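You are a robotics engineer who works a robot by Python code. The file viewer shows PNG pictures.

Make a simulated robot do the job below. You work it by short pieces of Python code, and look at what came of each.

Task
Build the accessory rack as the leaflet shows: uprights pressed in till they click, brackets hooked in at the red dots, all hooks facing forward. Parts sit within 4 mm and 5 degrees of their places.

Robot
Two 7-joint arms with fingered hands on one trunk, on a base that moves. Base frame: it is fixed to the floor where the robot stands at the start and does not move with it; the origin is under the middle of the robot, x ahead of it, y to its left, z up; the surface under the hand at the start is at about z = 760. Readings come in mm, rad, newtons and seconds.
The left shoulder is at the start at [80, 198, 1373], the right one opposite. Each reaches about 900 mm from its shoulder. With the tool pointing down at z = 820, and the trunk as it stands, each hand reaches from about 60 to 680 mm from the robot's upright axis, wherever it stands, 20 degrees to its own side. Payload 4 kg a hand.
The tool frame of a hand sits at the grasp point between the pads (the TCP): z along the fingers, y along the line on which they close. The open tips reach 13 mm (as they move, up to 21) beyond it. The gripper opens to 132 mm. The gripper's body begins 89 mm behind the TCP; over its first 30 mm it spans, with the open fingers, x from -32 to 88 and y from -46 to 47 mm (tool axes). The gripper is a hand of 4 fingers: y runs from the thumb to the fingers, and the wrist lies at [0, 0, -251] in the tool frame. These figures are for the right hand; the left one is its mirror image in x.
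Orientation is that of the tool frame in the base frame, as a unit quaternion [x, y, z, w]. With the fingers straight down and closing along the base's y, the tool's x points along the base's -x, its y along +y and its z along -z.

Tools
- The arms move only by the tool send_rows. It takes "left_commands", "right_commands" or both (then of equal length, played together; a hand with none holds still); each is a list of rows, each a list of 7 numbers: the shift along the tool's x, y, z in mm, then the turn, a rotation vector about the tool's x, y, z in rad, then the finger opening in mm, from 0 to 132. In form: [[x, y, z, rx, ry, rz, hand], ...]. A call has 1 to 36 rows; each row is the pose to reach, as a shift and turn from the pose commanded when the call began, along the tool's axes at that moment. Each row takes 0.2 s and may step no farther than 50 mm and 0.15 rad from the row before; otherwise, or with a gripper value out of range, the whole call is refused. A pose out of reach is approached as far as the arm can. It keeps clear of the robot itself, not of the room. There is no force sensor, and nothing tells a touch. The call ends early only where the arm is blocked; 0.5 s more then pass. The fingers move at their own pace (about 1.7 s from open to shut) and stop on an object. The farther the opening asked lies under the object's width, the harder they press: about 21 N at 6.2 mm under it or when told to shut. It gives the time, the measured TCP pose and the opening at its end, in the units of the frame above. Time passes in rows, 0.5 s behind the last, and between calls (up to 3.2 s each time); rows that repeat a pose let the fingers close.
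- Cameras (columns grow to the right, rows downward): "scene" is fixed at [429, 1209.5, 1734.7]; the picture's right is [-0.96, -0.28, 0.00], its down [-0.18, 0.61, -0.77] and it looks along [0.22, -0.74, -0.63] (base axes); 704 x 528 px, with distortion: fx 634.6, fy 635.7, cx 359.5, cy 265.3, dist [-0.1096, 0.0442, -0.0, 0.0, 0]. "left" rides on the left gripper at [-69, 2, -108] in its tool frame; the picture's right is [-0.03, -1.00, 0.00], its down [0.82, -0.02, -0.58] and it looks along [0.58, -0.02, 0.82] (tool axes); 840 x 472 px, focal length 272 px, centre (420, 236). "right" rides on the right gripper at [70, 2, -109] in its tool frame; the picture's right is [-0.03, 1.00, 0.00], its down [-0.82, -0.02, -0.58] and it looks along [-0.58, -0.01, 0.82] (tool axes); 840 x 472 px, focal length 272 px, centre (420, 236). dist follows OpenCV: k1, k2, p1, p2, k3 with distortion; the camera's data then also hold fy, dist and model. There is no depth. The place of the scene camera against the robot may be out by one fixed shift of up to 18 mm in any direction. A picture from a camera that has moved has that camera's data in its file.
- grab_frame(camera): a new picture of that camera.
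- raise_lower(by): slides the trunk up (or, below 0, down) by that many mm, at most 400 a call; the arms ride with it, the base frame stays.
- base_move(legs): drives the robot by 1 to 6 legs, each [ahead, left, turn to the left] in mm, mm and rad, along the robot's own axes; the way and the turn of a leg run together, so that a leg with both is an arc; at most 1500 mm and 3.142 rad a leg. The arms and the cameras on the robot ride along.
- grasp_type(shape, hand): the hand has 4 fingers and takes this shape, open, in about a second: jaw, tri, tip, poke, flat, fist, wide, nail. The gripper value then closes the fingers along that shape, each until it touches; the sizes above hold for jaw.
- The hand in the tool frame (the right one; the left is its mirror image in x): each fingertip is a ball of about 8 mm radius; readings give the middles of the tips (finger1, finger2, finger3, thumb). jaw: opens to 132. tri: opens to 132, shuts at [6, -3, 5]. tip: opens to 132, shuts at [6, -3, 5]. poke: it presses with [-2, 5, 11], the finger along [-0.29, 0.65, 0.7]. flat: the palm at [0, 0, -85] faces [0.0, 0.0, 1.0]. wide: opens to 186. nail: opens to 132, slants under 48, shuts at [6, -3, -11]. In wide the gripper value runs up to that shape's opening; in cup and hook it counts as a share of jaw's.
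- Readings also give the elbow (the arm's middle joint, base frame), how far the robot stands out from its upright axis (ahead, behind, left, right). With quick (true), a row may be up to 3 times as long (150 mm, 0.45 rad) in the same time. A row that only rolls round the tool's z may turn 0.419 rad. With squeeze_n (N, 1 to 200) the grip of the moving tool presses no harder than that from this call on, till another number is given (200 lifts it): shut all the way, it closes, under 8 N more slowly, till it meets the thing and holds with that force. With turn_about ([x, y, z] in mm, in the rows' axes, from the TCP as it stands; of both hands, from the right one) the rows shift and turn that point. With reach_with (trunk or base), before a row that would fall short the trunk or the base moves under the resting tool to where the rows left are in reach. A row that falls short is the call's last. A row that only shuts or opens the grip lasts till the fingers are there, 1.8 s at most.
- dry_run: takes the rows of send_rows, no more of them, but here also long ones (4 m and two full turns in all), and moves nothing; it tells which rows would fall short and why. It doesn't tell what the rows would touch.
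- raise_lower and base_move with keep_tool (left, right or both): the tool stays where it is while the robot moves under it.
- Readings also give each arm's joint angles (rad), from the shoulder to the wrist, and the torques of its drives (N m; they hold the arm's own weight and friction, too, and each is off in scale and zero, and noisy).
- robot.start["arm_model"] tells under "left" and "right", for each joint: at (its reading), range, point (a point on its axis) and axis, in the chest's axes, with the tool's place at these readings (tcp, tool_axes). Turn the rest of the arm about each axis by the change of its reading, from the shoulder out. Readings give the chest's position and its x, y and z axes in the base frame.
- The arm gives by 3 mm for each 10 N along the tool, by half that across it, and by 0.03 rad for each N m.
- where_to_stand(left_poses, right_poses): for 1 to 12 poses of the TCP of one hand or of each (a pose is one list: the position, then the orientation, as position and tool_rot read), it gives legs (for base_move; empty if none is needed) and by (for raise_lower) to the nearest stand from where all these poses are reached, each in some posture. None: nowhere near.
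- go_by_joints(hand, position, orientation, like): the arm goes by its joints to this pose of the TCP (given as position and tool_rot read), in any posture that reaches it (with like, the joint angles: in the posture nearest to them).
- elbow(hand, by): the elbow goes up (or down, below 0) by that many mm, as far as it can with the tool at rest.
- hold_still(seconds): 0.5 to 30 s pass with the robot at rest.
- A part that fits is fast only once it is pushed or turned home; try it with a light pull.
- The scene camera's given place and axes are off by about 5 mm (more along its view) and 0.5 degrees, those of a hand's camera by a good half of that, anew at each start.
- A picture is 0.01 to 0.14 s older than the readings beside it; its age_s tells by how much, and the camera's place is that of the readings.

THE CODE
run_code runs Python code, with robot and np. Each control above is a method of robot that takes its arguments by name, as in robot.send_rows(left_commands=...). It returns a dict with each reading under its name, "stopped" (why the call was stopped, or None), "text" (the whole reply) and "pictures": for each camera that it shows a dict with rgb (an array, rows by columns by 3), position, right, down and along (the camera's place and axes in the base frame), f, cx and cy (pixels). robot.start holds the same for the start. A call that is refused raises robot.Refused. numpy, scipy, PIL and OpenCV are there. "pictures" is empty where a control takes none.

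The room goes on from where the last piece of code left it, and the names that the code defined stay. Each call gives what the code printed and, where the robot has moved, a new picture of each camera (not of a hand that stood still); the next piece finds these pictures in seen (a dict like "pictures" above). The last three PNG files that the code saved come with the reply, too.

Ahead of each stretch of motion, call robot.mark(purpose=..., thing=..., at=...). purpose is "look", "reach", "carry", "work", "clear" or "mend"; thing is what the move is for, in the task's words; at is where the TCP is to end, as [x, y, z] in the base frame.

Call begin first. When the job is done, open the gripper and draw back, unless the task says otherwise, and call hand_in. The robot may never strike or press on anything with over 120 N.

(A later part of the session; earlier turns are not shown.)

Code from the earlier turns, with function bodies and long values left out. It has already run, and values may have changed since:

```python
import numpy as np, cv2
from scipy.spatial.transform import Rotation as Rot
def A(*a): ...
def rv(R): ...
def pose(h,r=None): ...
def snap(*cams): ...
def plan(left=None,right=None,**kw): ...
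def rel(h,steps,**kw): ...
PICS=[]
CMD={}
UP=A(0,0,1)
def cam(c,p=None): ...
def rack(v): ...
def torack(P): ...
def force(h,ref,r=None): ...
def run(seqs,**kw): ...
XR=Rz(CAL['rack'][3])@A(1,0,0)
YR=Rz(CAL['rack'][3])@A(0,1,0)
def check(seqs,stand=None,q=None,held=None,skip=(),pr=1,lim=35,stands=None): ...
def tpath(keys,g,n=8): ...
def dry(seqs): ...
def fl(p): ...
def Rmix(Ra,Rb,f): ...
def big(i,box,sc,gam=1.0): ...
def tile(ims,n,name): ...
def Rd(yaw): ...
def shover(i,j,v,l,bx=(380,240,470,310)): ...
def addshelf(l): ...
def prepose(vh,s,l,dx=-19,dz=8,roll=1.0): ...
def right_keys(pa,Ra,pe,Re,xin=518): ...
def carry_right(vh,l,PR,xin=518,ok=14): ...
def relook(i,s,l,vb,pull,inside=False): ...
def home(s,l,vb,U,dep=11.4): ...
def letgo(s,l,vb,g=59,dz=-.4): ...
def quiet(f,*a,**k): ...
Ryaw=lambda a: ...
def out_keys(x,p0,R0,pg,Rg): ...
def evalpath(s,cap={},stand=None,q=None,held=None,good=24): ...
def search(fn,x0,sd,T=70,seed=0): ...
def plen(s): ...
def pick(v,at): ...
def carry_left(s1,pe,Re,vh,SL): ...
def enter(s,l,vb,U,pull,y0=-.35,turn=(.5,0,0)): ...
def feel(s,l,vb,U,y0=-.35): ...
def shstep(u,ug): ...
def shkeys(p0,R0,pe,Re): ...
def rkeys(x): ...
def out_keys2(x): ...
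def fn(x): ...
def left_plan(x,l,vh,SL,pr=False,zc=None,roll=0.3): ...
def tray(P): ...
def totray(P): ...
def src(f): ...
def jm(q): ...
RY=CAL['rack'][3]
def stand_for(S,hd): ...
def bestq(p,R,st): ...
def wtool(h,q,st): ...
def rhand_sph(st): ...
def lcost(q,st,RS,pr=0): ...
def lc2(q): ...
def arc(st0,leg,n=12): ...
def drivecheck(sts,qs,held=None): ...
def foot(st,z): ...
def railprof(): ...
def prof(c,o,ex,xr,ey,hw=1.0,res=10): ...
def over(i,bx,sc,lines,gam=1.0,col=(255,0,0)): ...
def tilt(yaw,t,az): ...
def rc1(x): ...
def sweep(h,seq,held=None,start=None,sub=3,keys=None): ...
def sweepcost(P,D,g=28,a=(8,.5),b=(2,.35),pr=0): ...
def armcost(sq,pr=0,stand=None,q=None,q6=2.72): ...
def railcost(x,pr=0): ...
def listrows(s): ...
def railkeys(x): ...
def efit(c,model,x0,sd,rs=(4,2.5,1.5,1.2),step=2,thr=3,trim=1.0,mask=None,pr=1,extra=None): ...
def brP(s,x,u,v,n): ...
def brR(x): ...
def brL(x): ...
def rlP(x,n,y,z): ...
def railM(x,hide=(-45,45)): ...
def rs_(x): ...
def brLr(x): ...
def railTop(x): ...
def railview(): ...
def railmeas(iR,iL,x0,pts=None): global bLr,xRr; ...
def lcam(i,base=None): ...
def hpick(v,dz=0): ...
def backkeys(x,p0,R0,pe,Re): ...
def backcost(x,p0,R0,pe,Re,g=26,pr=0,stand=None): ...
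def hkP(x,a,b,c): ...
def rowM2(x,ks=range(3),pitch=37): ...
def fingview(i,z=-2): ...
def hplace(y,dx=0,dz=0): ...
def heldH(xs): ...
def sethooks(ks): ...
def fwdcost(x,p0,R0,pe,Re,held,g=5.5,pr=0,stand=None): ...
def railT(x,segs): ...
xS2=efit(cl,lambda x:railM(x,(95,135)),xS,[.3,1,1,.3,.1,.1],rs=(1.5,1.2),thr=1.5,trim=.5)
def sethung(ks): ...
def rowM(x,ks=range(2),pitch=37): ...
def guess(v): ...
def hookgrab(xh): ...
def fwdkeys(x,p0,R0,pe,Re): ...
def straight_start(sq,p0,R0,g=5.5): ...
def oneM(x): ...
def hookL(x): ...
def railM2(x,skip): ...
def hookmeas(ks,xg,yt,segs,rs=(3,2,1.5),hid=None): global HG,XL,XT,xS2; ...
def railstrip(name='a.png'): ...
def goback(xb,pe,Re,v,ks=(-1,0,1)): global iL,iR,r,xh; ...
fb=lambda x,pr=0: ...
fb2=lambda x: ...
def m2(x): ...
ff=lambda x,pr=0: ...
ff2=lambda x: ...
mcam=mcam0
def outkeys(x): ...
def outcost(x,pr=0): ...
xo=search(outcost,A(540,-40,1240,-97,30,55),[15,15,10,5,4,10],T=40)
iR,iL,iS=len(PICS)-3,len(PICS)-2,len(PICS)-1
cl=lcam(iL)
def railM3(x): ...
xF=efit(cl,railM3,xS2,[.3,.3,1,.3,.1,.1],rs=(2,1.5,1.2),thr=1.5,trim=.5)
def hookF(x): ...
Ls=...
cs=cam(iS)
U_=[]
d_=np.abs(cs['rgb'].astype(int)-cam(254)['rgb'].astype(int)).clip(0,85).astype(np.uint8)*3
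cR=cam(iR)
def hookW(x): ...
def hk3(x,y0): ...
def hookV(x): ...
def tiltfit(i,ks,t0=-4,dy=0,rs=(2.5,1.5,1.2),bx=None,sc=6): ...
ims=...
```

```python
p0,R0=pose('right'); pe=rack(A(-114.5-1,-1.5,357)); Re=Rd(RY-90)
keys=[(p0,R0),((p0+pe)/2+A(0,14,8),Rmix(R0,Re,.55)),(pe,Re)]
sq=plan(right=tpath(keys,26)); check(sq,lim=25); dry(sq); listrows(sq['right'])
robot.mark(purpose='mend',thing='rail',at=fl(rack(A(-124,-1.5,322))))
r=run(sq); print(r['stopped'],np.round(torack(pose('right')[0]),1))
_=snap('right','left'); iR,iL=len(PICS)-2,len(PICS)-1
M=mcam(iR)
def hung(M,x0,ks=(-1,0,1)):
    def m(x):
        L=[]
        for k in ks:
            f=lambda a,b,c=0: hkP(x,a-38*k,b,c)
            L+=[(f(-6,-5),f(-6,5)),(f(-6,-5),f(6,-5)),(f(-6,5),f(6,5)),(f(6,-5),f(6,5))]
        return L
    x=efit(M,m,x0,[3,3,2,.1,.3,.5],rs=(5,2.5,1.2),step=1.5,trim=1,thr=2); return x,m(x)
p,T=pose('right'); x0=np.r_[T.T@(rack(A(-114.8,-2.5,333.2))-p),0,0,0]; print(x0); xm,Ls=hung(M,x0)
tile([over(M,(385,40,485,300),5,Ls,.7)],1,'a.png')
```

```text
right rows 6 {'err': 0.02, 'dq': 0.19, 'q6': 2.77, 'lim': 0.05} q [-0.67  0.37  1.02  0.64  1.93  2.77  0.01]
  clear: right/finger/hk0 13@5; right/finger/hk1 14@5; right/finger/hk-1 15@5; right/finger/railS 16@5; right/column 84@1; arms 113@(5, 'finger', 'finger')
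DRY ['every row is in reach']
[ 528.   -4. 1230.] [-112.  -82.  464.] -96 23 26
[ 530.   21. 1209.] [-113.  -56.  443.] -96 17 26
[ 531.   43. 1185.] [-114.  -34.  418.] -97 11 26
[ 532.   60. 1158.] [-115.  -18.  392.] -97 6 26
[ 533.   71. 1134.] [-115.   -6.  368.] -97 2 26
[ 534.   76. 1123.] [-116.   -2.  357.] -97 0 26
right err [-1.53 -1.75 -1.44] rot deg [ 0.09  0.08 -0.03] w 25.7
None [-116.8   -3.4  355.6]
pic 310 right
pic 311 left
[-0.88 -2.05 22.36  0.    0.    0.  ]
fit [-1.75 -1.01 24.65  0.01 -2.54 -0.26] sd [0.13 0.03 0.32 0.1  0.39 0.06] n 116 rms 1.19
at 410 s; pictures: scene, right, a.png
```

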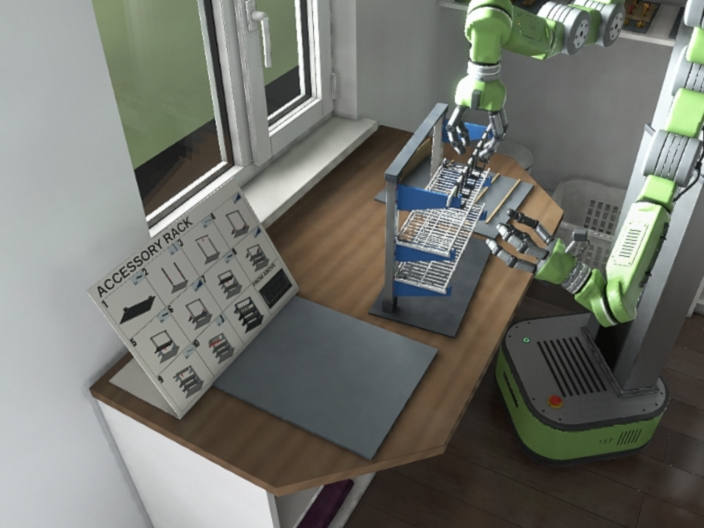

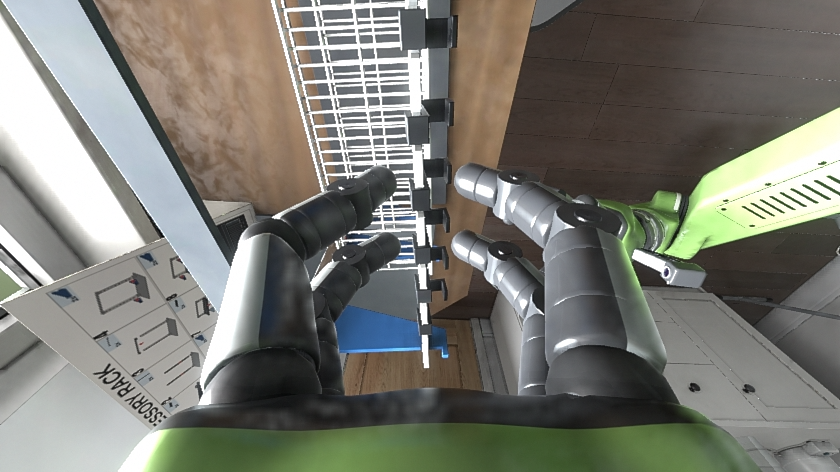

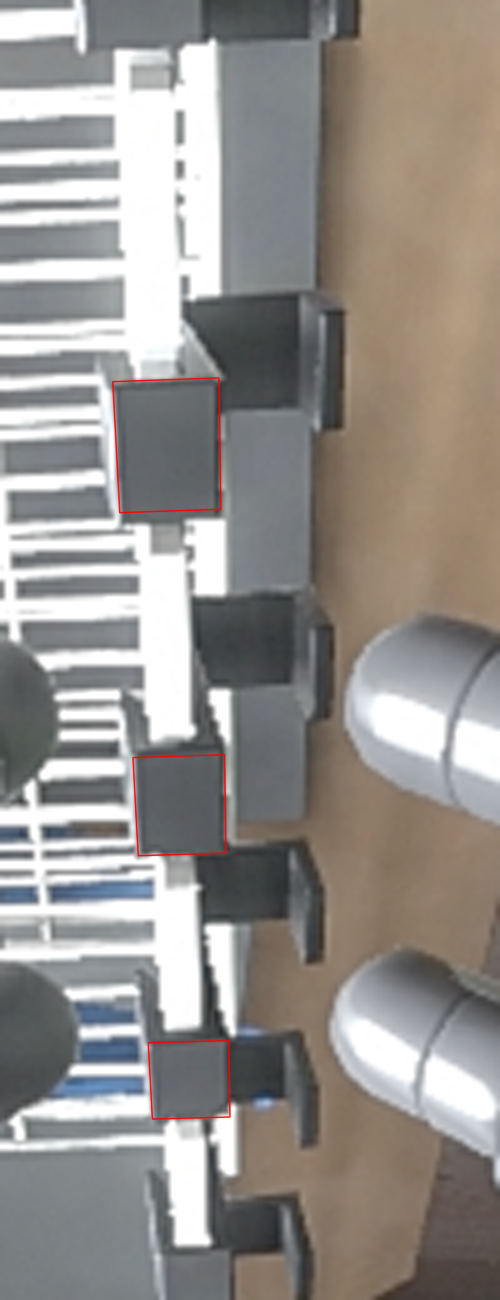

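```python
def leanM(x):
    f=lambda a,b,c=0: hkP(x,a,b,c)
    return [(f(-6,-5),f(-6,5)),(f(-6,-5),f(6,-5)),(f(-6,5),f(6,5)),(f(6,23.3,33),f(-6,23.3,33)),(f(6,23.3,35),f(6,23.3,48)),(f(6,12,48.5),f(6,20,48.5))]
def leans(ks,yc=0,t0=4,xc=None,zc=None,bx=(385,0,485,330),name='a.png'):
    M=mcam(iR); p,T=pose('right'); Ls=[]; roll=np.degrees(rv(Rd(RY-90).T@T)); print('tool turn',np.round(roll,2))
    for k in ks:
        x0=np.r_[T.T@(rack(A(-114.8,-2.3+38*k,333.2))-p),t0,0,0]; x0[1]=yc
        x=efit(M,leanM,x0,[2,2,.3,3,1,1],rs=(3,2,1.2),step=1.2,trim=.6,thr=2,pr=0); print('hook',k,np.round(x,1)); Ls+=leanM(x)
    tile([over(M,bx,4,Ls,.7),over(M,bx,4,[],.7)],2,name)
leans((-2,-1,0,1,2),-1)
```

```text
tool turn [-0.09 -0.08  0.03]
hook -2 [73.9 -2.1 26.   2.9  1.3 -0.2]
hook -1 [36.1 -1.1 22.7  5.4  0.4 -0.8]
hook 0 [-0.8 -0.9 22.6  5.3  0.5 -0.2]
hook 1 [-39.9  -1.   22.6   5.   -0.2  -2.1]
hook 2 [-76.5  -0.2  22.4   5.8  -0.   -0.7]
at 410 s; pictures: a.png
```

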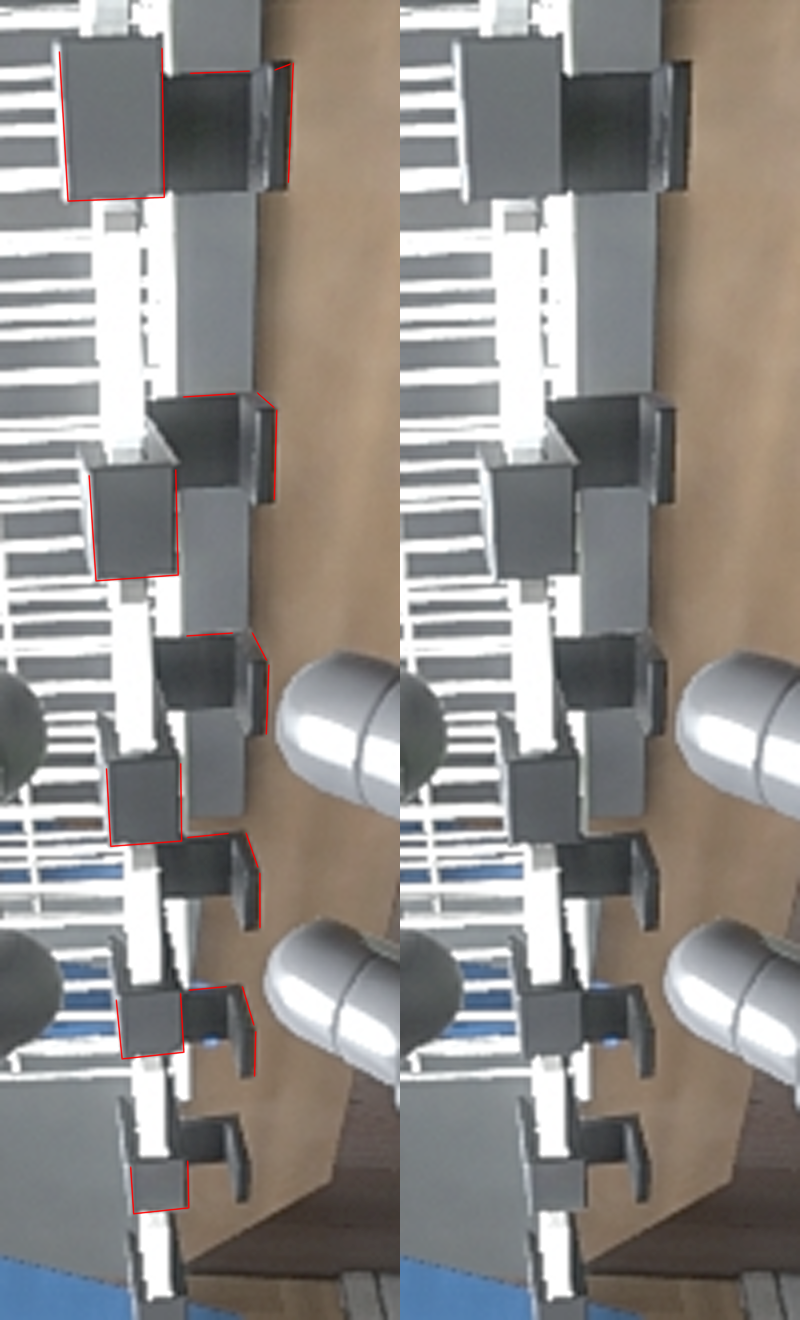

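```python
r=rel('right',[(-18*UP+.7*YR-1*XR,0*UP,26),(-34.5*UP+1*YR-4.5*XR,0*UP,26)]); ref=r
print(np.round(torack(pose('right')[0]),1),r['right_fingertips'])
_=snap('right','left'); iR,iL=len(PICS)-2,len(PICS)-1; iR0,iL0=iR,iL
leans((-1,0,1,2),-5.5,t0=5.3,bx=(370,60,490,360))
tile([fingview(iR,4),big(iL,(470,20,640,160),4.8,.8)],2,'b.png')
```

```text
right p [ 528.2   76.4 1087.4] err [-1.07 -0.96 -1.34] rot deg [ 0.16 -0.01 -0.19] w 26.3
[-121.    -1.6  321.2] [[17.9, 21.8, 6.5], [-17.4, 20.5, 6.7], [-17.9, -20.7, 6.1], [17.7, -20.6, 4.8]]
pic 312 right
pic 313 left
tool turn [-0.01 -0.16  0.19]
hook -1 [ 40.5  -4.2 -12.    5.1  -3.1  -0.8]
hook 0 [  0.5  -4.1 -12.1   5.3   1.    1.4]
hook 1 [-38.4  -3.5 -12.2   5.8   0.5  -0. ]
hook 2 [-75.4  -4.1 -12.3   4.6   1.1  -0.8]
at 411 s; pictures: scene, right, a.png, b.png
```

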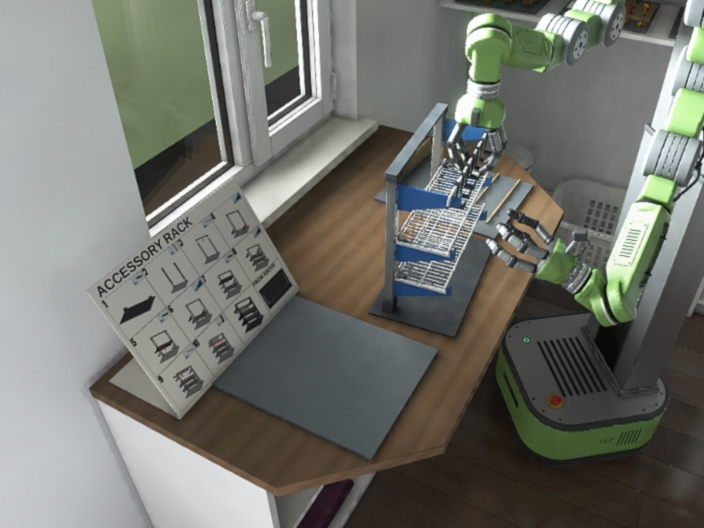

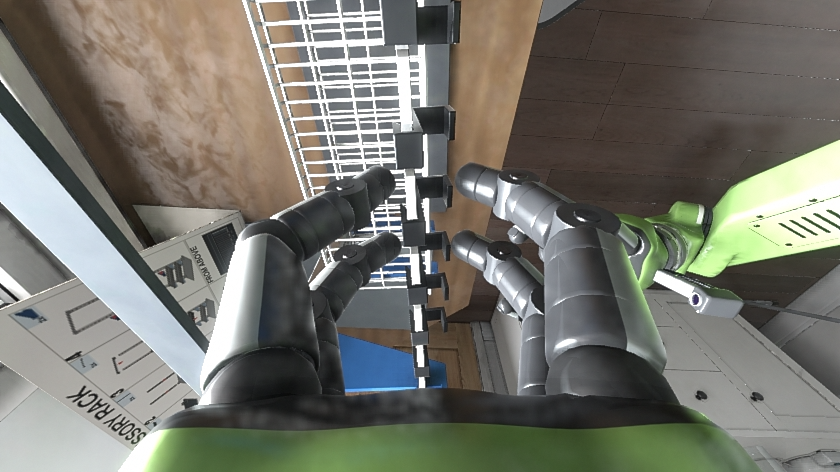

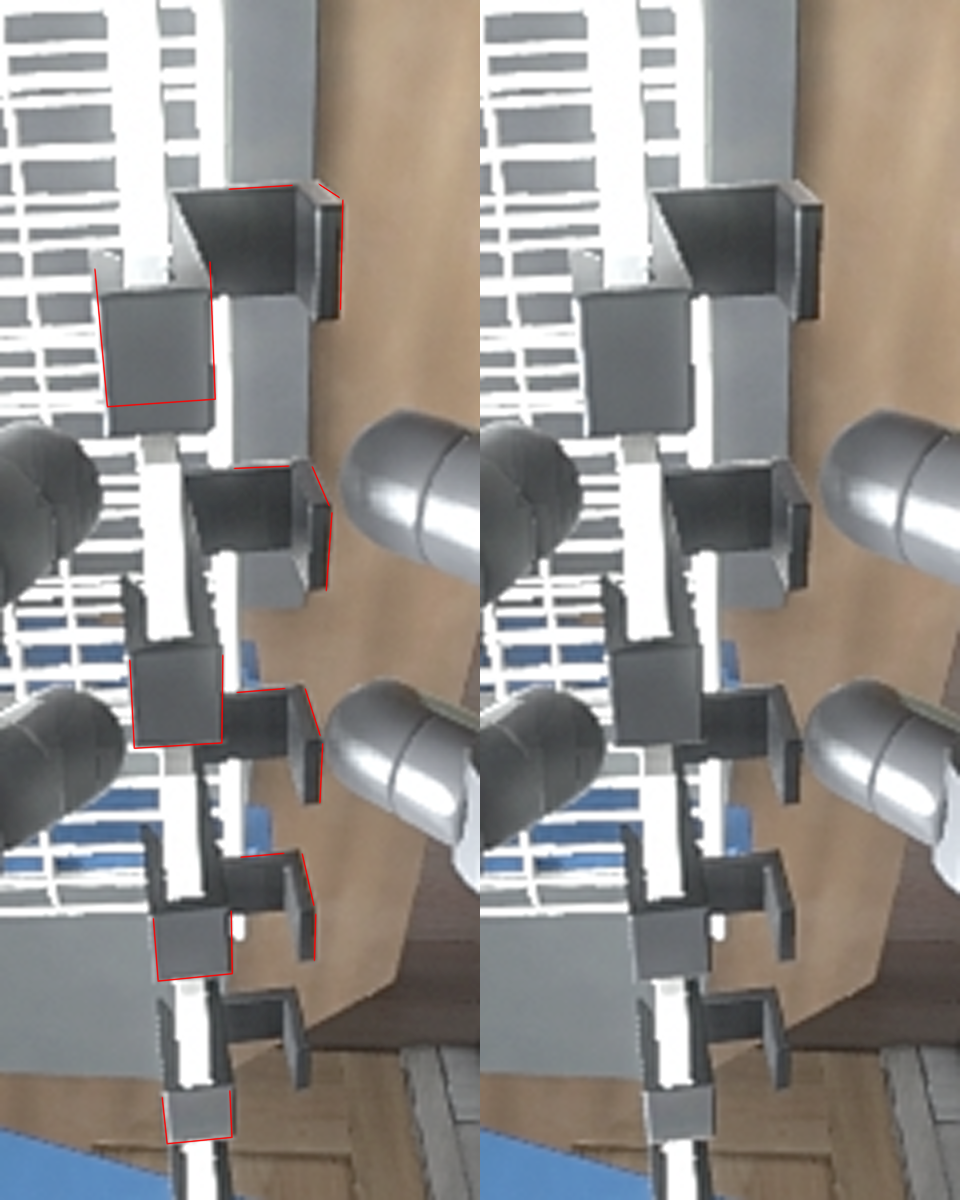

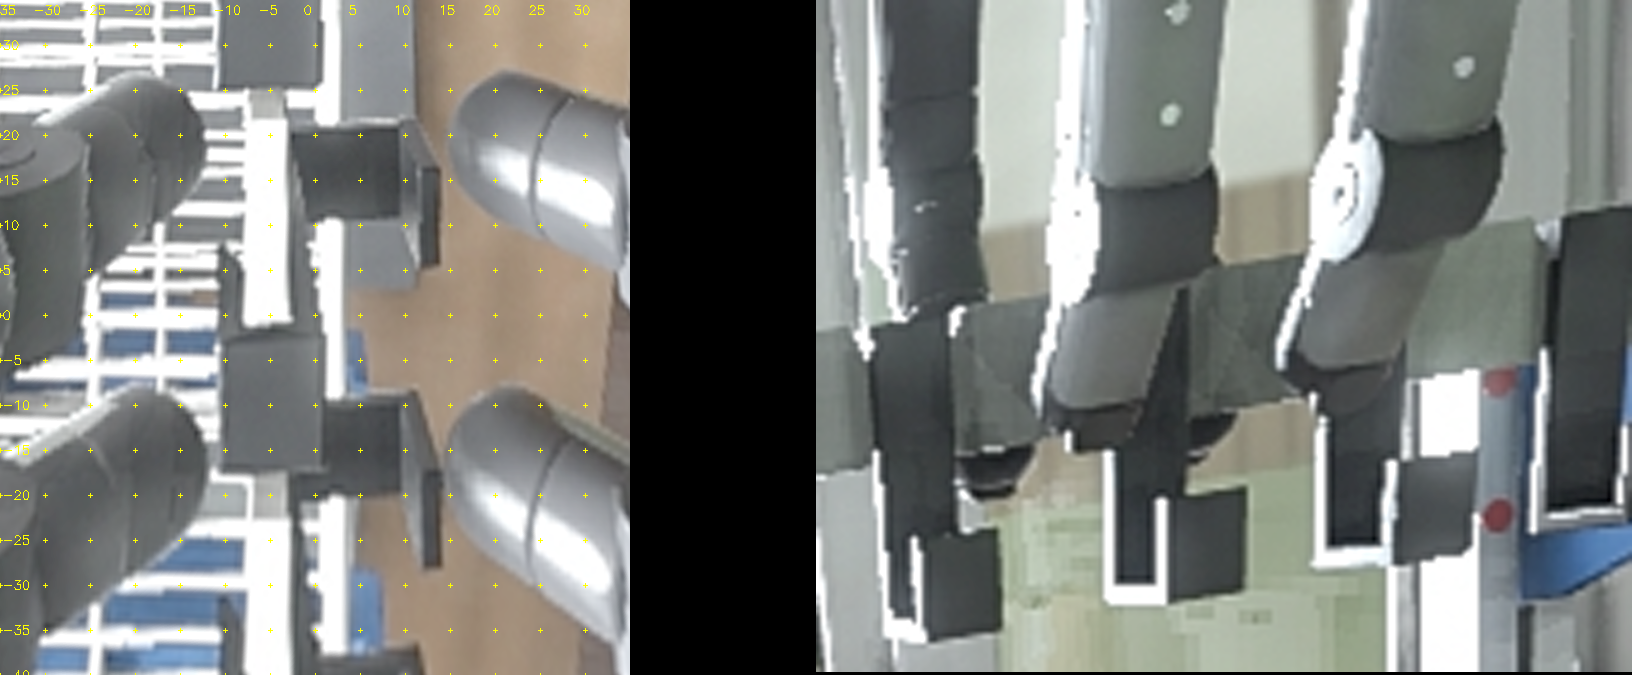

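```python
r=rel('right',[(-4.5*XR,0*UP,26),(-6*XR,0*UP,26)])
print(np.round(torack(pose('right')[0]),1),r['right_fingertips'],force('right',ref))
_=snap('right','left'); iR,iL=len(PICS)-2,len(PICS)-1
leans((-1,0,1,2),-10,t0=2.5,bx=(360,60,480,360))
tile([fingview(iR,4),big(iL,(470,20,640,160),4.8,.8)],2,'b.png')
```

```text
right p [ 520.5   77.  1088.7] err [-2.81 -1.05 -0.04] rot deg [ 0.24 -0.09 -0.19] w 26.3
[-128.7   -1.9  322.5] [[17.9, 21.8, 6.5], [-17.4, 20.5, 6.7], [-17.9, -22.5, 4.6], [18.8, -22.3, 5.5]] [-1.5  0.5  1.2 -0.4  0.3  0. ]
pic 314 right
pic 315 left
tool turn [ 0.07 -0.25  0.19]
hook -1 [ 37.8 -11.1 -11.8   2.4   1.1   0.1]
hook 0 [  3.  -10.8 -14.    2.8  -0.5   0.4]
hook 1 [-38.2 -10.6 -11.1   2.6   0.4  -0.1]
hook 2 [-75.5 -11.3 -11.2   1.4   2.2  -0.1]
at 412 s; pictures: scene, right, a.png, b.png
```

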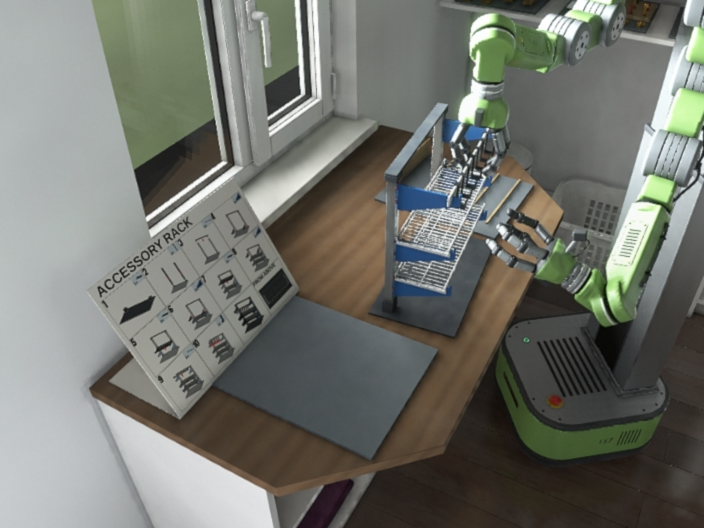

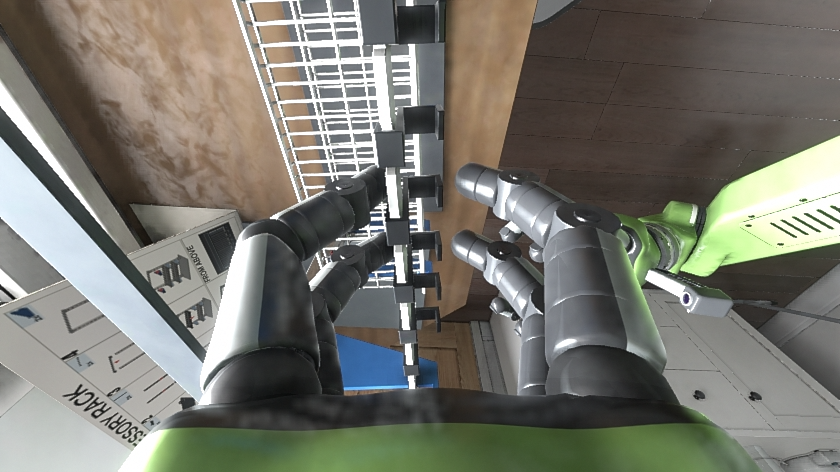

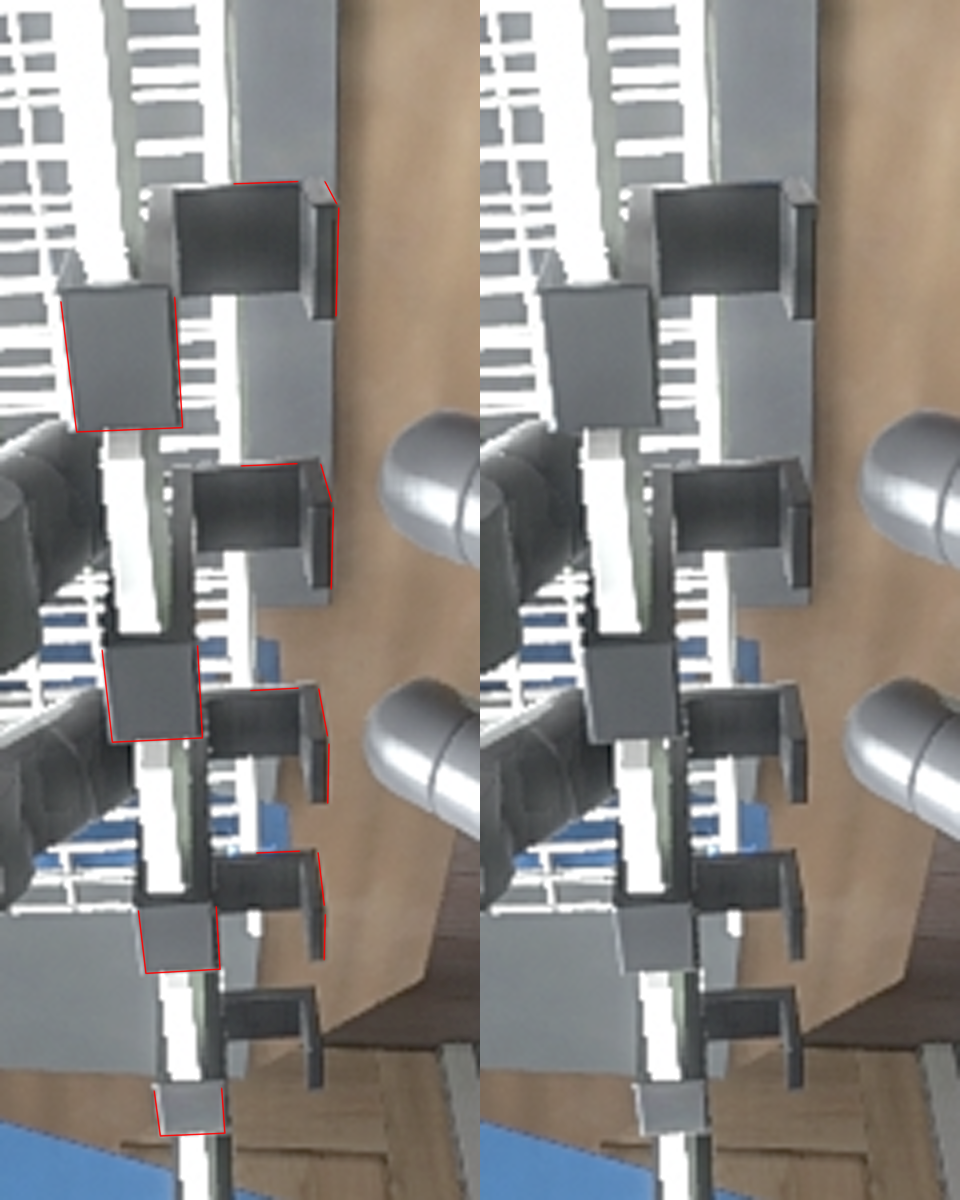

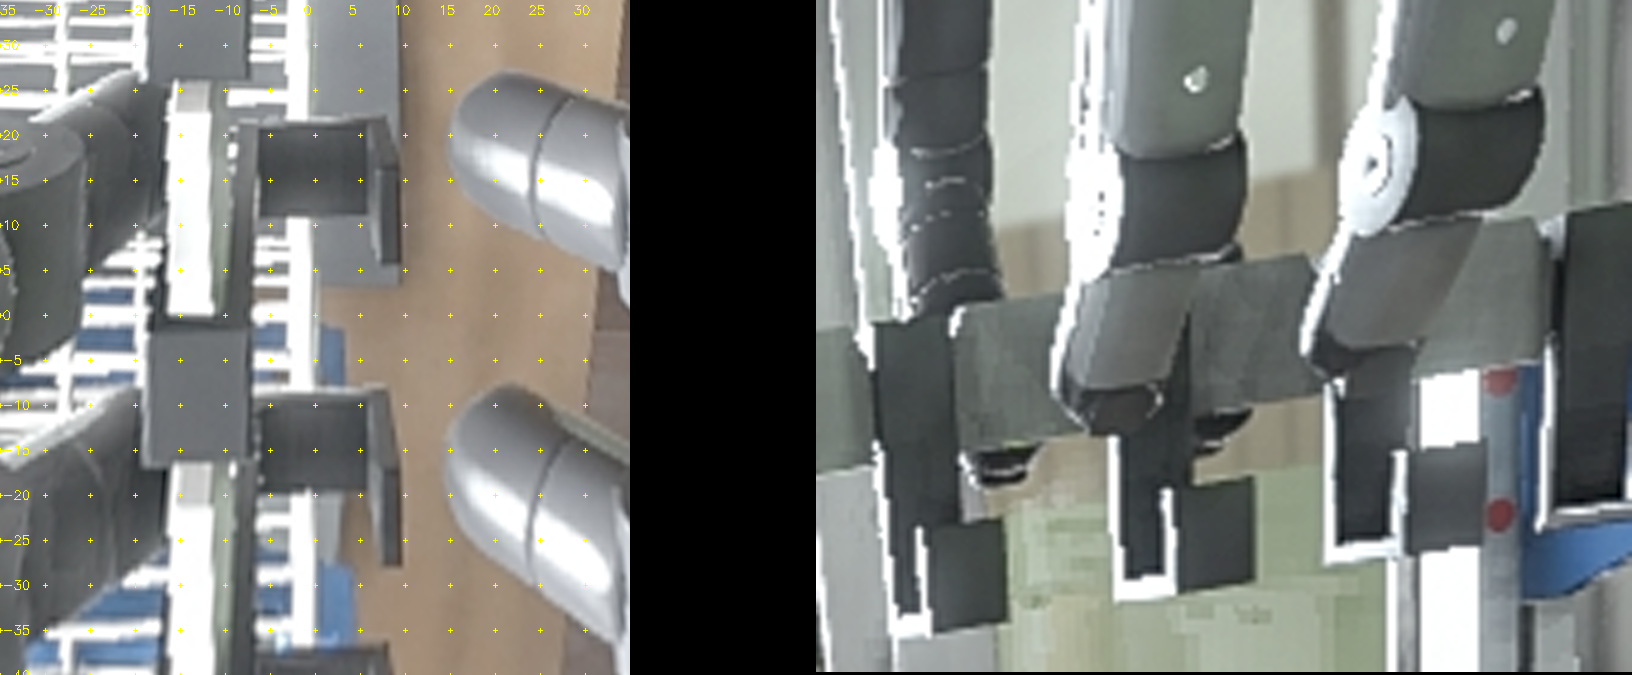

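```python
import inspect
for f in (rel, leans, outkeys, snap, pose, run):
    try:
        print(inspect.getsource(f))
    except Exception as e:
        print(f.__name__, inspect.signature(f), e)
print(pose('right'))
print(XR,YR,UP)
```

```text
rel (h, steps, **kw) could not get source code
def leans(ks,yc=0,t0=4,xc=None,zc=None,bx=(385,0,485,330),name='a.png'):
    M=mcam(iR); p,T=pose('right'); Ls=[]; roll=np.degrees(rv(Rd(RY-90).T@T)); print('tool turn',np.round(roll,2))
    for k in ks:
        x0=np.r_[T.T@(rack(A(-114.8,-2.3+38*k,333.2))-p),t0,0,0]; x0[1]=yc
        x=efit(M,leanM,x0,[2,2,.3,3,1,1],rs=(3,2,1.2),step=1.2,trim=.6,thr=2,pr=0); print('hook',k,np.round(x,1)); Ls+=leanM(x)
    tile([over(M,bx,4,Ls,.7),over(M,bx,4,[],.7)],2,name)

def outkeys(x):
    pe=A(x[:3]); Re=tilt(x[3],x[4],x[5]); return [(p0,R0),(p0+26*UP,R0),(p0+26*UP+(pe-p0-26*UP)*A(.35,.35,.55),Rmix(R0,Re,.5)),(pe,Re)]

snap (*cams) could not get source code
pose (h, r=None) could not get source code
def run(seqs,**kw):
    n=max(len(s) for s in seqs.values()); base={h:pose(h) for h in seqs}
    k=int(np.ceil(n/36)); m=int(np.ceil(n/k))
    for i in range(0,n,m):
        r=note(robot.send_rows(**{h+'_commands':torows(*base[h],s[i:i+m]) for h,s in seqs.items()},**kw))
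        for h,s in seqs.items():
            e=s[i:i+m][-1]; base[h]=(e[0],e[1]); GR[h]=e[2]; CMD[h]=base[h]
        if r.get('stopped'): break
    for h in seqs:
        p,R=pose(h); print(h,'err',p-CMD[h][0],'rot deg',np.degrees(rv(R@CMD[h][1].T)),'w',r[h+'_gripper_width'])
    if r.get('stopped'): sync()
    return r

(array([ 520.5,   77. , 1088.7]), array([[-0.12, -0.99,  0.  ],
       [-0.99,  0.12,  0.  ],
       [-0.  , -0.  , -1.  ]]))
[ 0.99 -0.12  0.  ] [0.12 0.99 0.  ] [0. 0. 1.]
at 412 s; pictures: none, as the robot has not moved
```

```python
p,R=pose('right')
robot.mark(purpose='clear',thing='rail',at=list(map(float,p+8*XR)))
r=rel('right',[(3*XR,0*UP,26),(8*XR,0*UP,26)])
_=snap('right','left'); iR,iL=len(PICS)-2,len(PICS)-1
print(iR,iL,torack(pose('right')[0]))
leans((-1,0,1,2),yc=-2,t0=2.5)
```

```text
right p [ 528.1   76.5 1089.4] err [-3.16 -0.63  0.66] rot deg [ 0.16 -0.01 -0.12] w 24.2
pic 316 right
pic 317 left
316 317 [-121.07   -1.49  323.16]
tool turn [-0.01 -0.16  0.12]
hook -1 [ 37.6  -2.7 -10.2   5.3   0.9  -0.6]
hook 0 [  0.2  -2.5 -10.1   0.5   2.4   0.5]
hook 1 [-37.5  -3.8 -11.5   0.4   1.8   0.6]
hook 2 [-75.6  -4.6 -10.7   1.5   1.7  -0.8]
at 413 s; pictures: scene, right, a.png
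```

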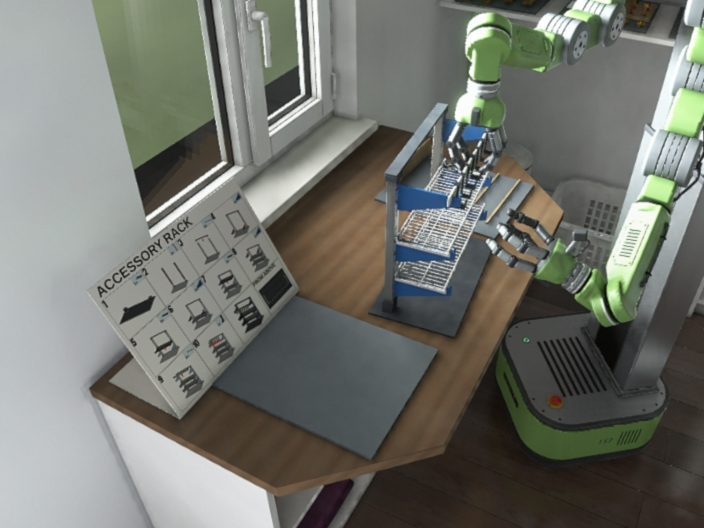

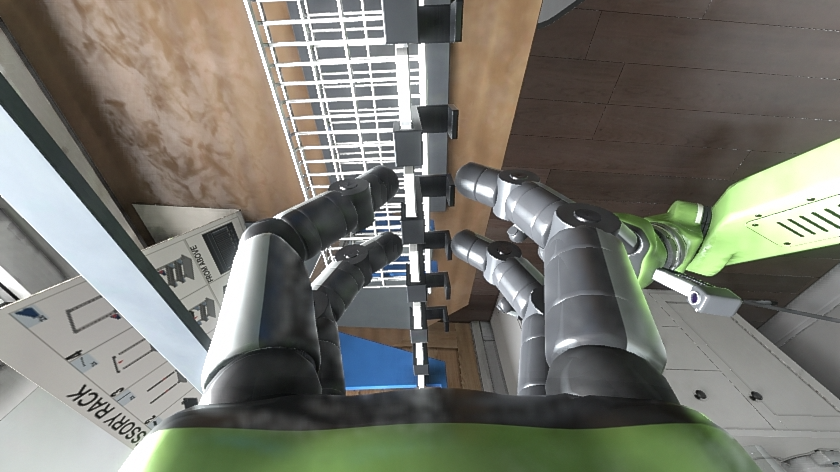

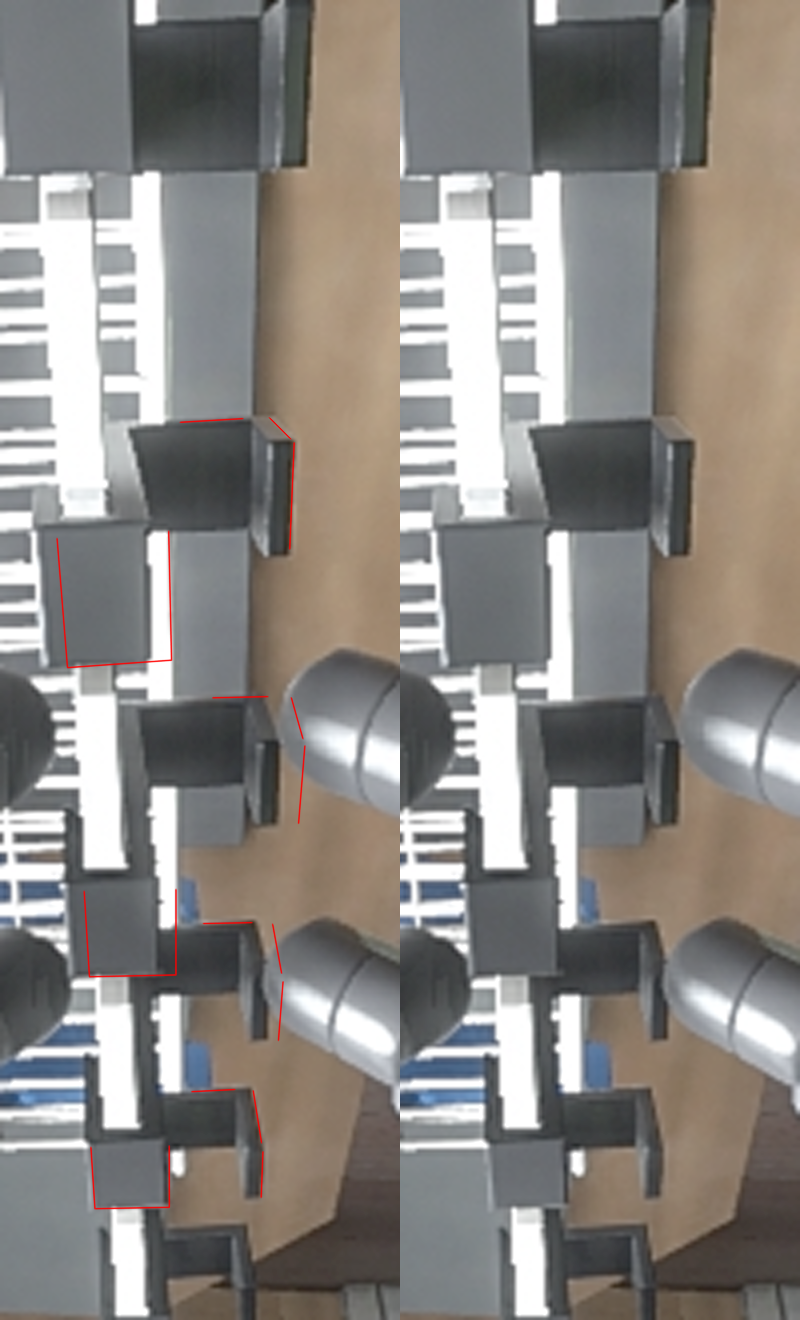

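```python
leans((-1,0,1,2),yc=-6.3,t0=3)
print(CMD['right'][0], pose('right')[0])
print(force)
```

```text
tool turn [-0.01 -0.16  0.12]
hook -1 [ 37.5  -4.5 -10.3   6.3   1.1  -0.1]
hook 0 [  0.5  -4.5 -10.5   6.2   1.7   2.6]
hook 1 [-39.1  -4.1  -9.8   6.8   0.3   0.3]
hook 2 [-76.2  -4.6 -10.1   5.8   0.4   0. ]
[ 531.26   77.13 1088.74] [ 528.1   76.5 1089.4]
<function force at 0x7fdc0f9c7a60>
at 413 s; pictures: a.png
```

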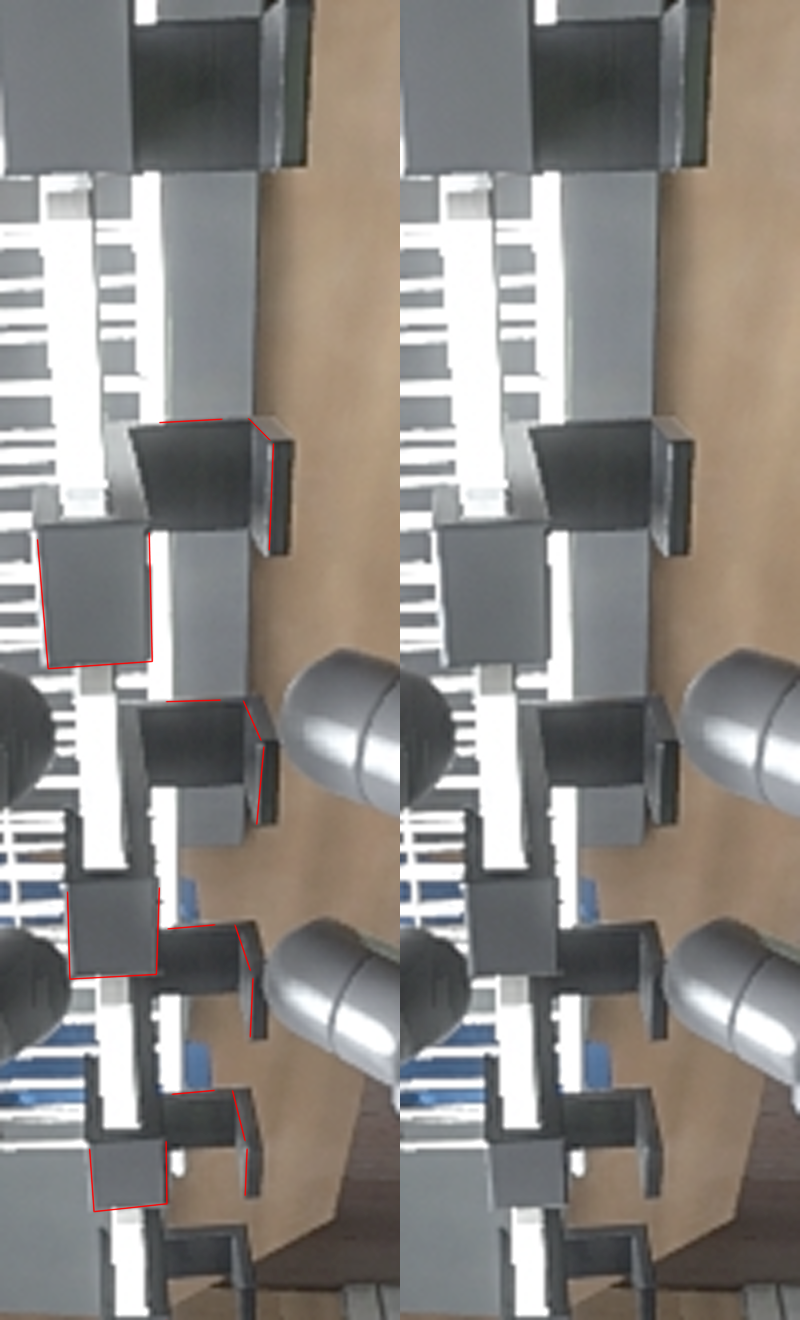

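```python
leans((-1,0,1,2),yc=-4.4,t0=2.2)
print([ (i, PICS[i].get('name') if isinstance(PICS[i],dict) else None) for i in range(305,318)])
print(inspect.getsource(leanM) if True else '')
```

```text
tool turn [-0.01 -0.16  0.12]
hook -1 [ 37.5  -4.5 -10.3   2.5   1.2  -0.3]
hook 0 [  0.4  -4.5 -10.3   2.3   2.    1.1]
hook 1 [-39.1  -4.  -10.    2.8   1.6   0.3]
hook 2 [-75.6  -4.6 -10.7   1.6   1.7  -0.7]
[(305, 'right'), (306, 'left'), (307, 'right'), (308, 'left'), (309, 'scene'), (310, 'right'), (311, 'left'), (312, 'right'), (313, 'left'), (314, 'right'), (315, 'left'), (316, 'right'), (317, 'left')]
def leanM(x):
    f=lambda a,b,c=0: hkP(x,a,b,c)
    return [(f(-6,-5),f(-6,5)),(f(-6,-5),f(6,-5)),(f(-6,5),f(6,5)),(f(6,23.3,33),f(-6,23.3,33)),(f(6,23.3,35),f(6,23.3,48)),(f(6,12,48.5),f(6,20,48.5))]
at 413 s; pictures: a.png
```

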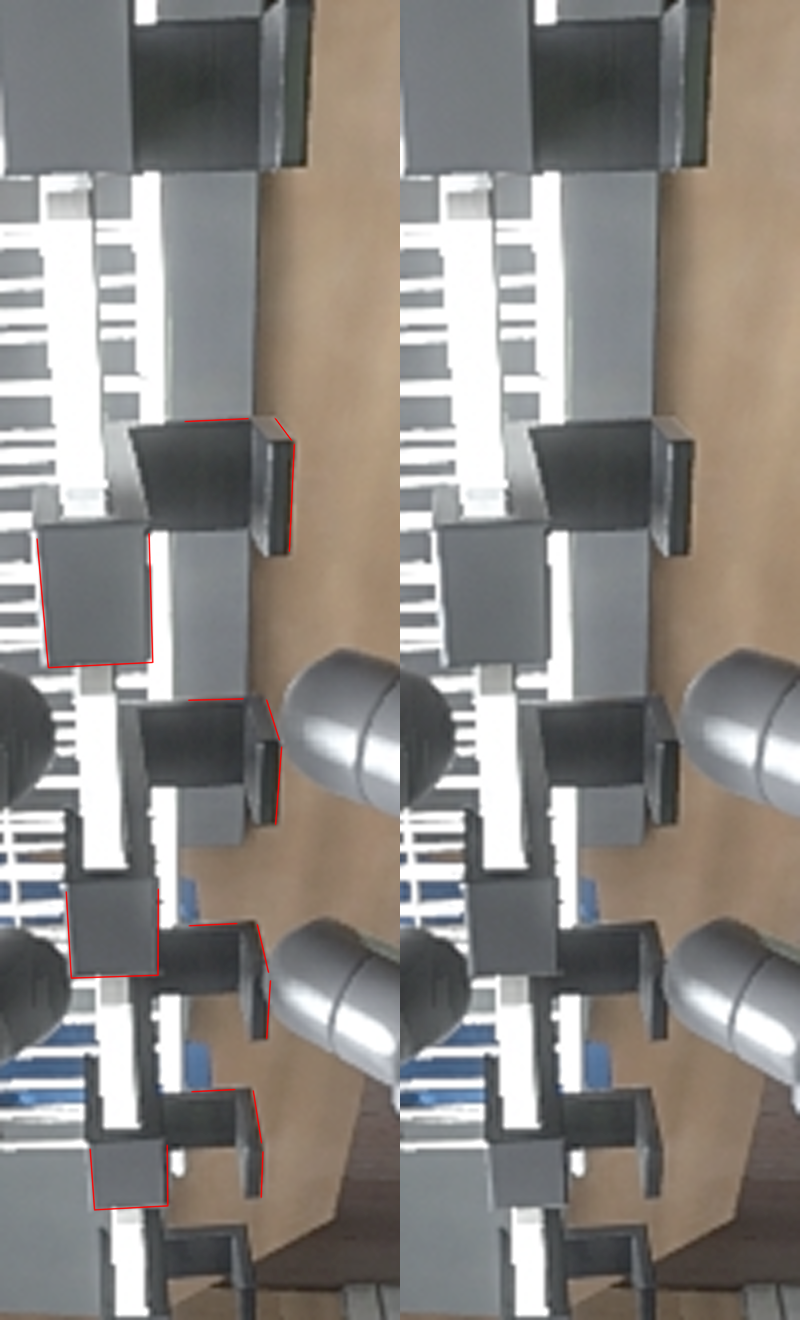

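```python
from PIL import Image
ims=[PICS[i]['rgb'] for i in (311,315,317)]
Image.fromarray(np.vstack(ims)).save('a.png')
print(xo)
```

```text
[ 526.57  -20.66 1240.    -98.07   26.7    40.28]
at 413 s; pictures: a.png
```

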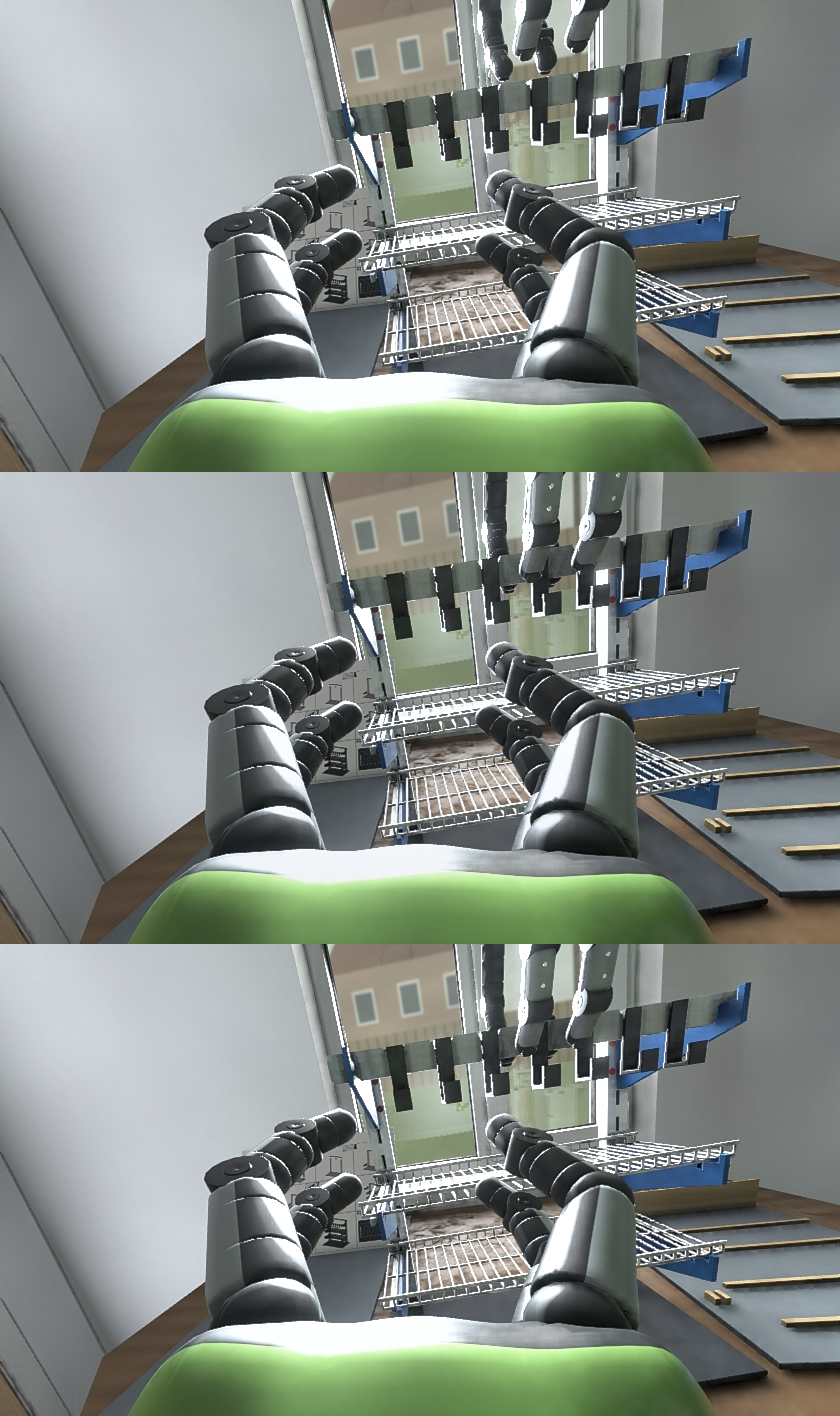

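```python
p0,R0=pose('right')
def outk(x):
    pe=A(x[:3]); Re=tilt(x[3],x[4],x[5]); p1=p0+2*XR+16*UP; p2=p0+2*XR+48*UP
    return [(p0,R0),(p1,R0),(p2,R0),(p2+(pe-p2)*A(.35,.35,.55),Rmix(R0,Re,.5)),(pe,Re)]
ks=outk(xo)
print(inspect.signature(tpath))
try:
    tp=tpath(ks,26); print(type(tp),len(tp)); print(tp[0])
except Exception as e: print(e)
sq=plan(right=tpath(ks,26))
for s in sq['right']: print(np.round(torack(s[0]),1), np.round(np.degrees(rv(R0.T@s[1])),1), s[2])
check(sq); print(dry(sq))
P,D=sweep('right',sq['right']); print(sweepcost(P,D,pr=1), armcost(sq,1))
```

```text
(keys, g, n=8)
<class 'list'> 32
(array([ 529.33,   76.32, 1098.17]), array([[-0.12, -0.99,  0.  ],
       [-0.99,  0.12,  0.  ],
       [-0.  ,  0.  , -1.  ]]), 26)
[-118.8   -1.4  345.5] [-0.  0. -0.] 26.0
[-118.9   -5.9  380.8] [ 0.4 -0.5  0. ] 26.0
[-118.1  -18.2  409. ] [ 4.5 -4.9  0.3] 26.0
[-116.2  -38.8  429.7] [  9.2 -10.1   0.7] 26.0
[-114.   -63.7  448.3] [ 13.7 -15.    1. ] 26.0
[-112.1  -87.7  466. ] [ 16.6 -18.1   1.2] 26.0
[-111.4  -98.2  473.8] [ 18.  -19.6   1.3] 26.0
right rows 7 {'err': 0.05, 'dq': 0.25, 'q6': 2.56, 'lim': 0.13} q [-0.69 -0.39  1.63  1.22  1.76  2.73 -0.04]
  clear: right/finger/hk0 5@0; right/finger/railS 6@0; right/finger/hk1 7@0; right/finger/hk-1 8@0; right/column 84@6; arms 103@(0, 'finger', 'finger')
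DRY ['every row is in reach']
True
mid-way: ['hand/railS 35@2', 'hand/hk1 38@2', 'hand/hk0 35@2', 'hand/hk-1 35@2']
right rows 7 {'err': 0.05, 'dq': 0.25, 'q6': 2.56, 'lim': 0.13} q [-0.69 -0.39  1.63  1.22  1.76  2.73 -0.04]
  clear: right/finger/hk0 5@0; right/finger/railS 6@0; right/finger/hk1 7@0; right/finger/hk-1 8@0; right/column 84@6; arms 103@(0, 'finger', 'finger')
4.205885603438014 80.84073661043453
at 413 s; pictures: scene
```

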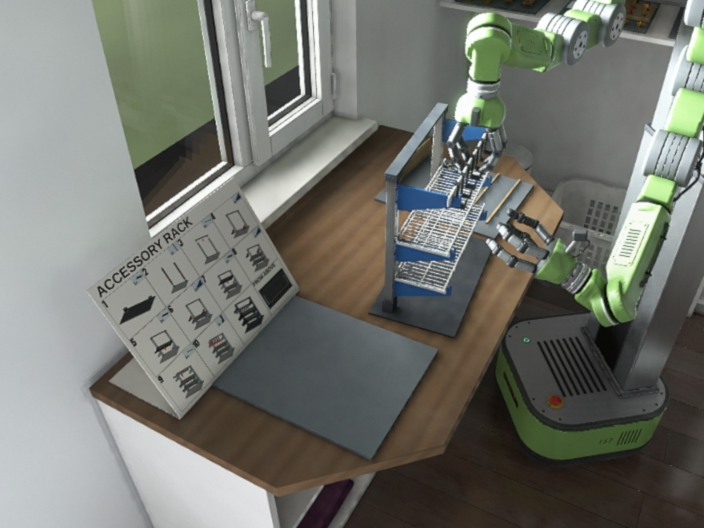

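```python
rows=[(p0+1*XR+5*UP,R0,26),(p0+1.5*XR+13*UP,R0,26),(p0+1.5*XR+24*UP,R0,27),(p0+1.5*XR+39*UP,R0,30)]
tail=sq['right'][1:]
gs=np.linspace(38,70,len(tail))
rows+=[(s[0],s[1],float(g)) for s,g in zip(tail,gs)]
sq2={'right':rows}
check(sq2); ok=dry(sq2)
if ok:
    robot.mark(purpose='clear',thing='rail',at=list(map(float,rows[-1][0])))
    r=run(sq2)
    _=snap('right','left','scene')
```

```text
right rows 10 {'err': 0.05, 'dq': 0.26, 'q6': 2.52, 'lim': 0.13} q [-0.69 -0.39  1.63  1.22  1.76  2.73 -0.04]
  clear: right/finger/hk0 3@1; right/finger/railS 4@0; right/finger/hk1 5@1; right/finger/hk-1 7@1; right/column 84@9; arms 92@(0, 'finger', 'finger')
DRY ['every row is in reach']
right err [-1.07 -0.34  0.6 ] rot deg [0.06 0.34 0.22] w 69.3
pic 318 right
pic 319 left
pic 320 scene
at 416 s; pictures: scene, right
```

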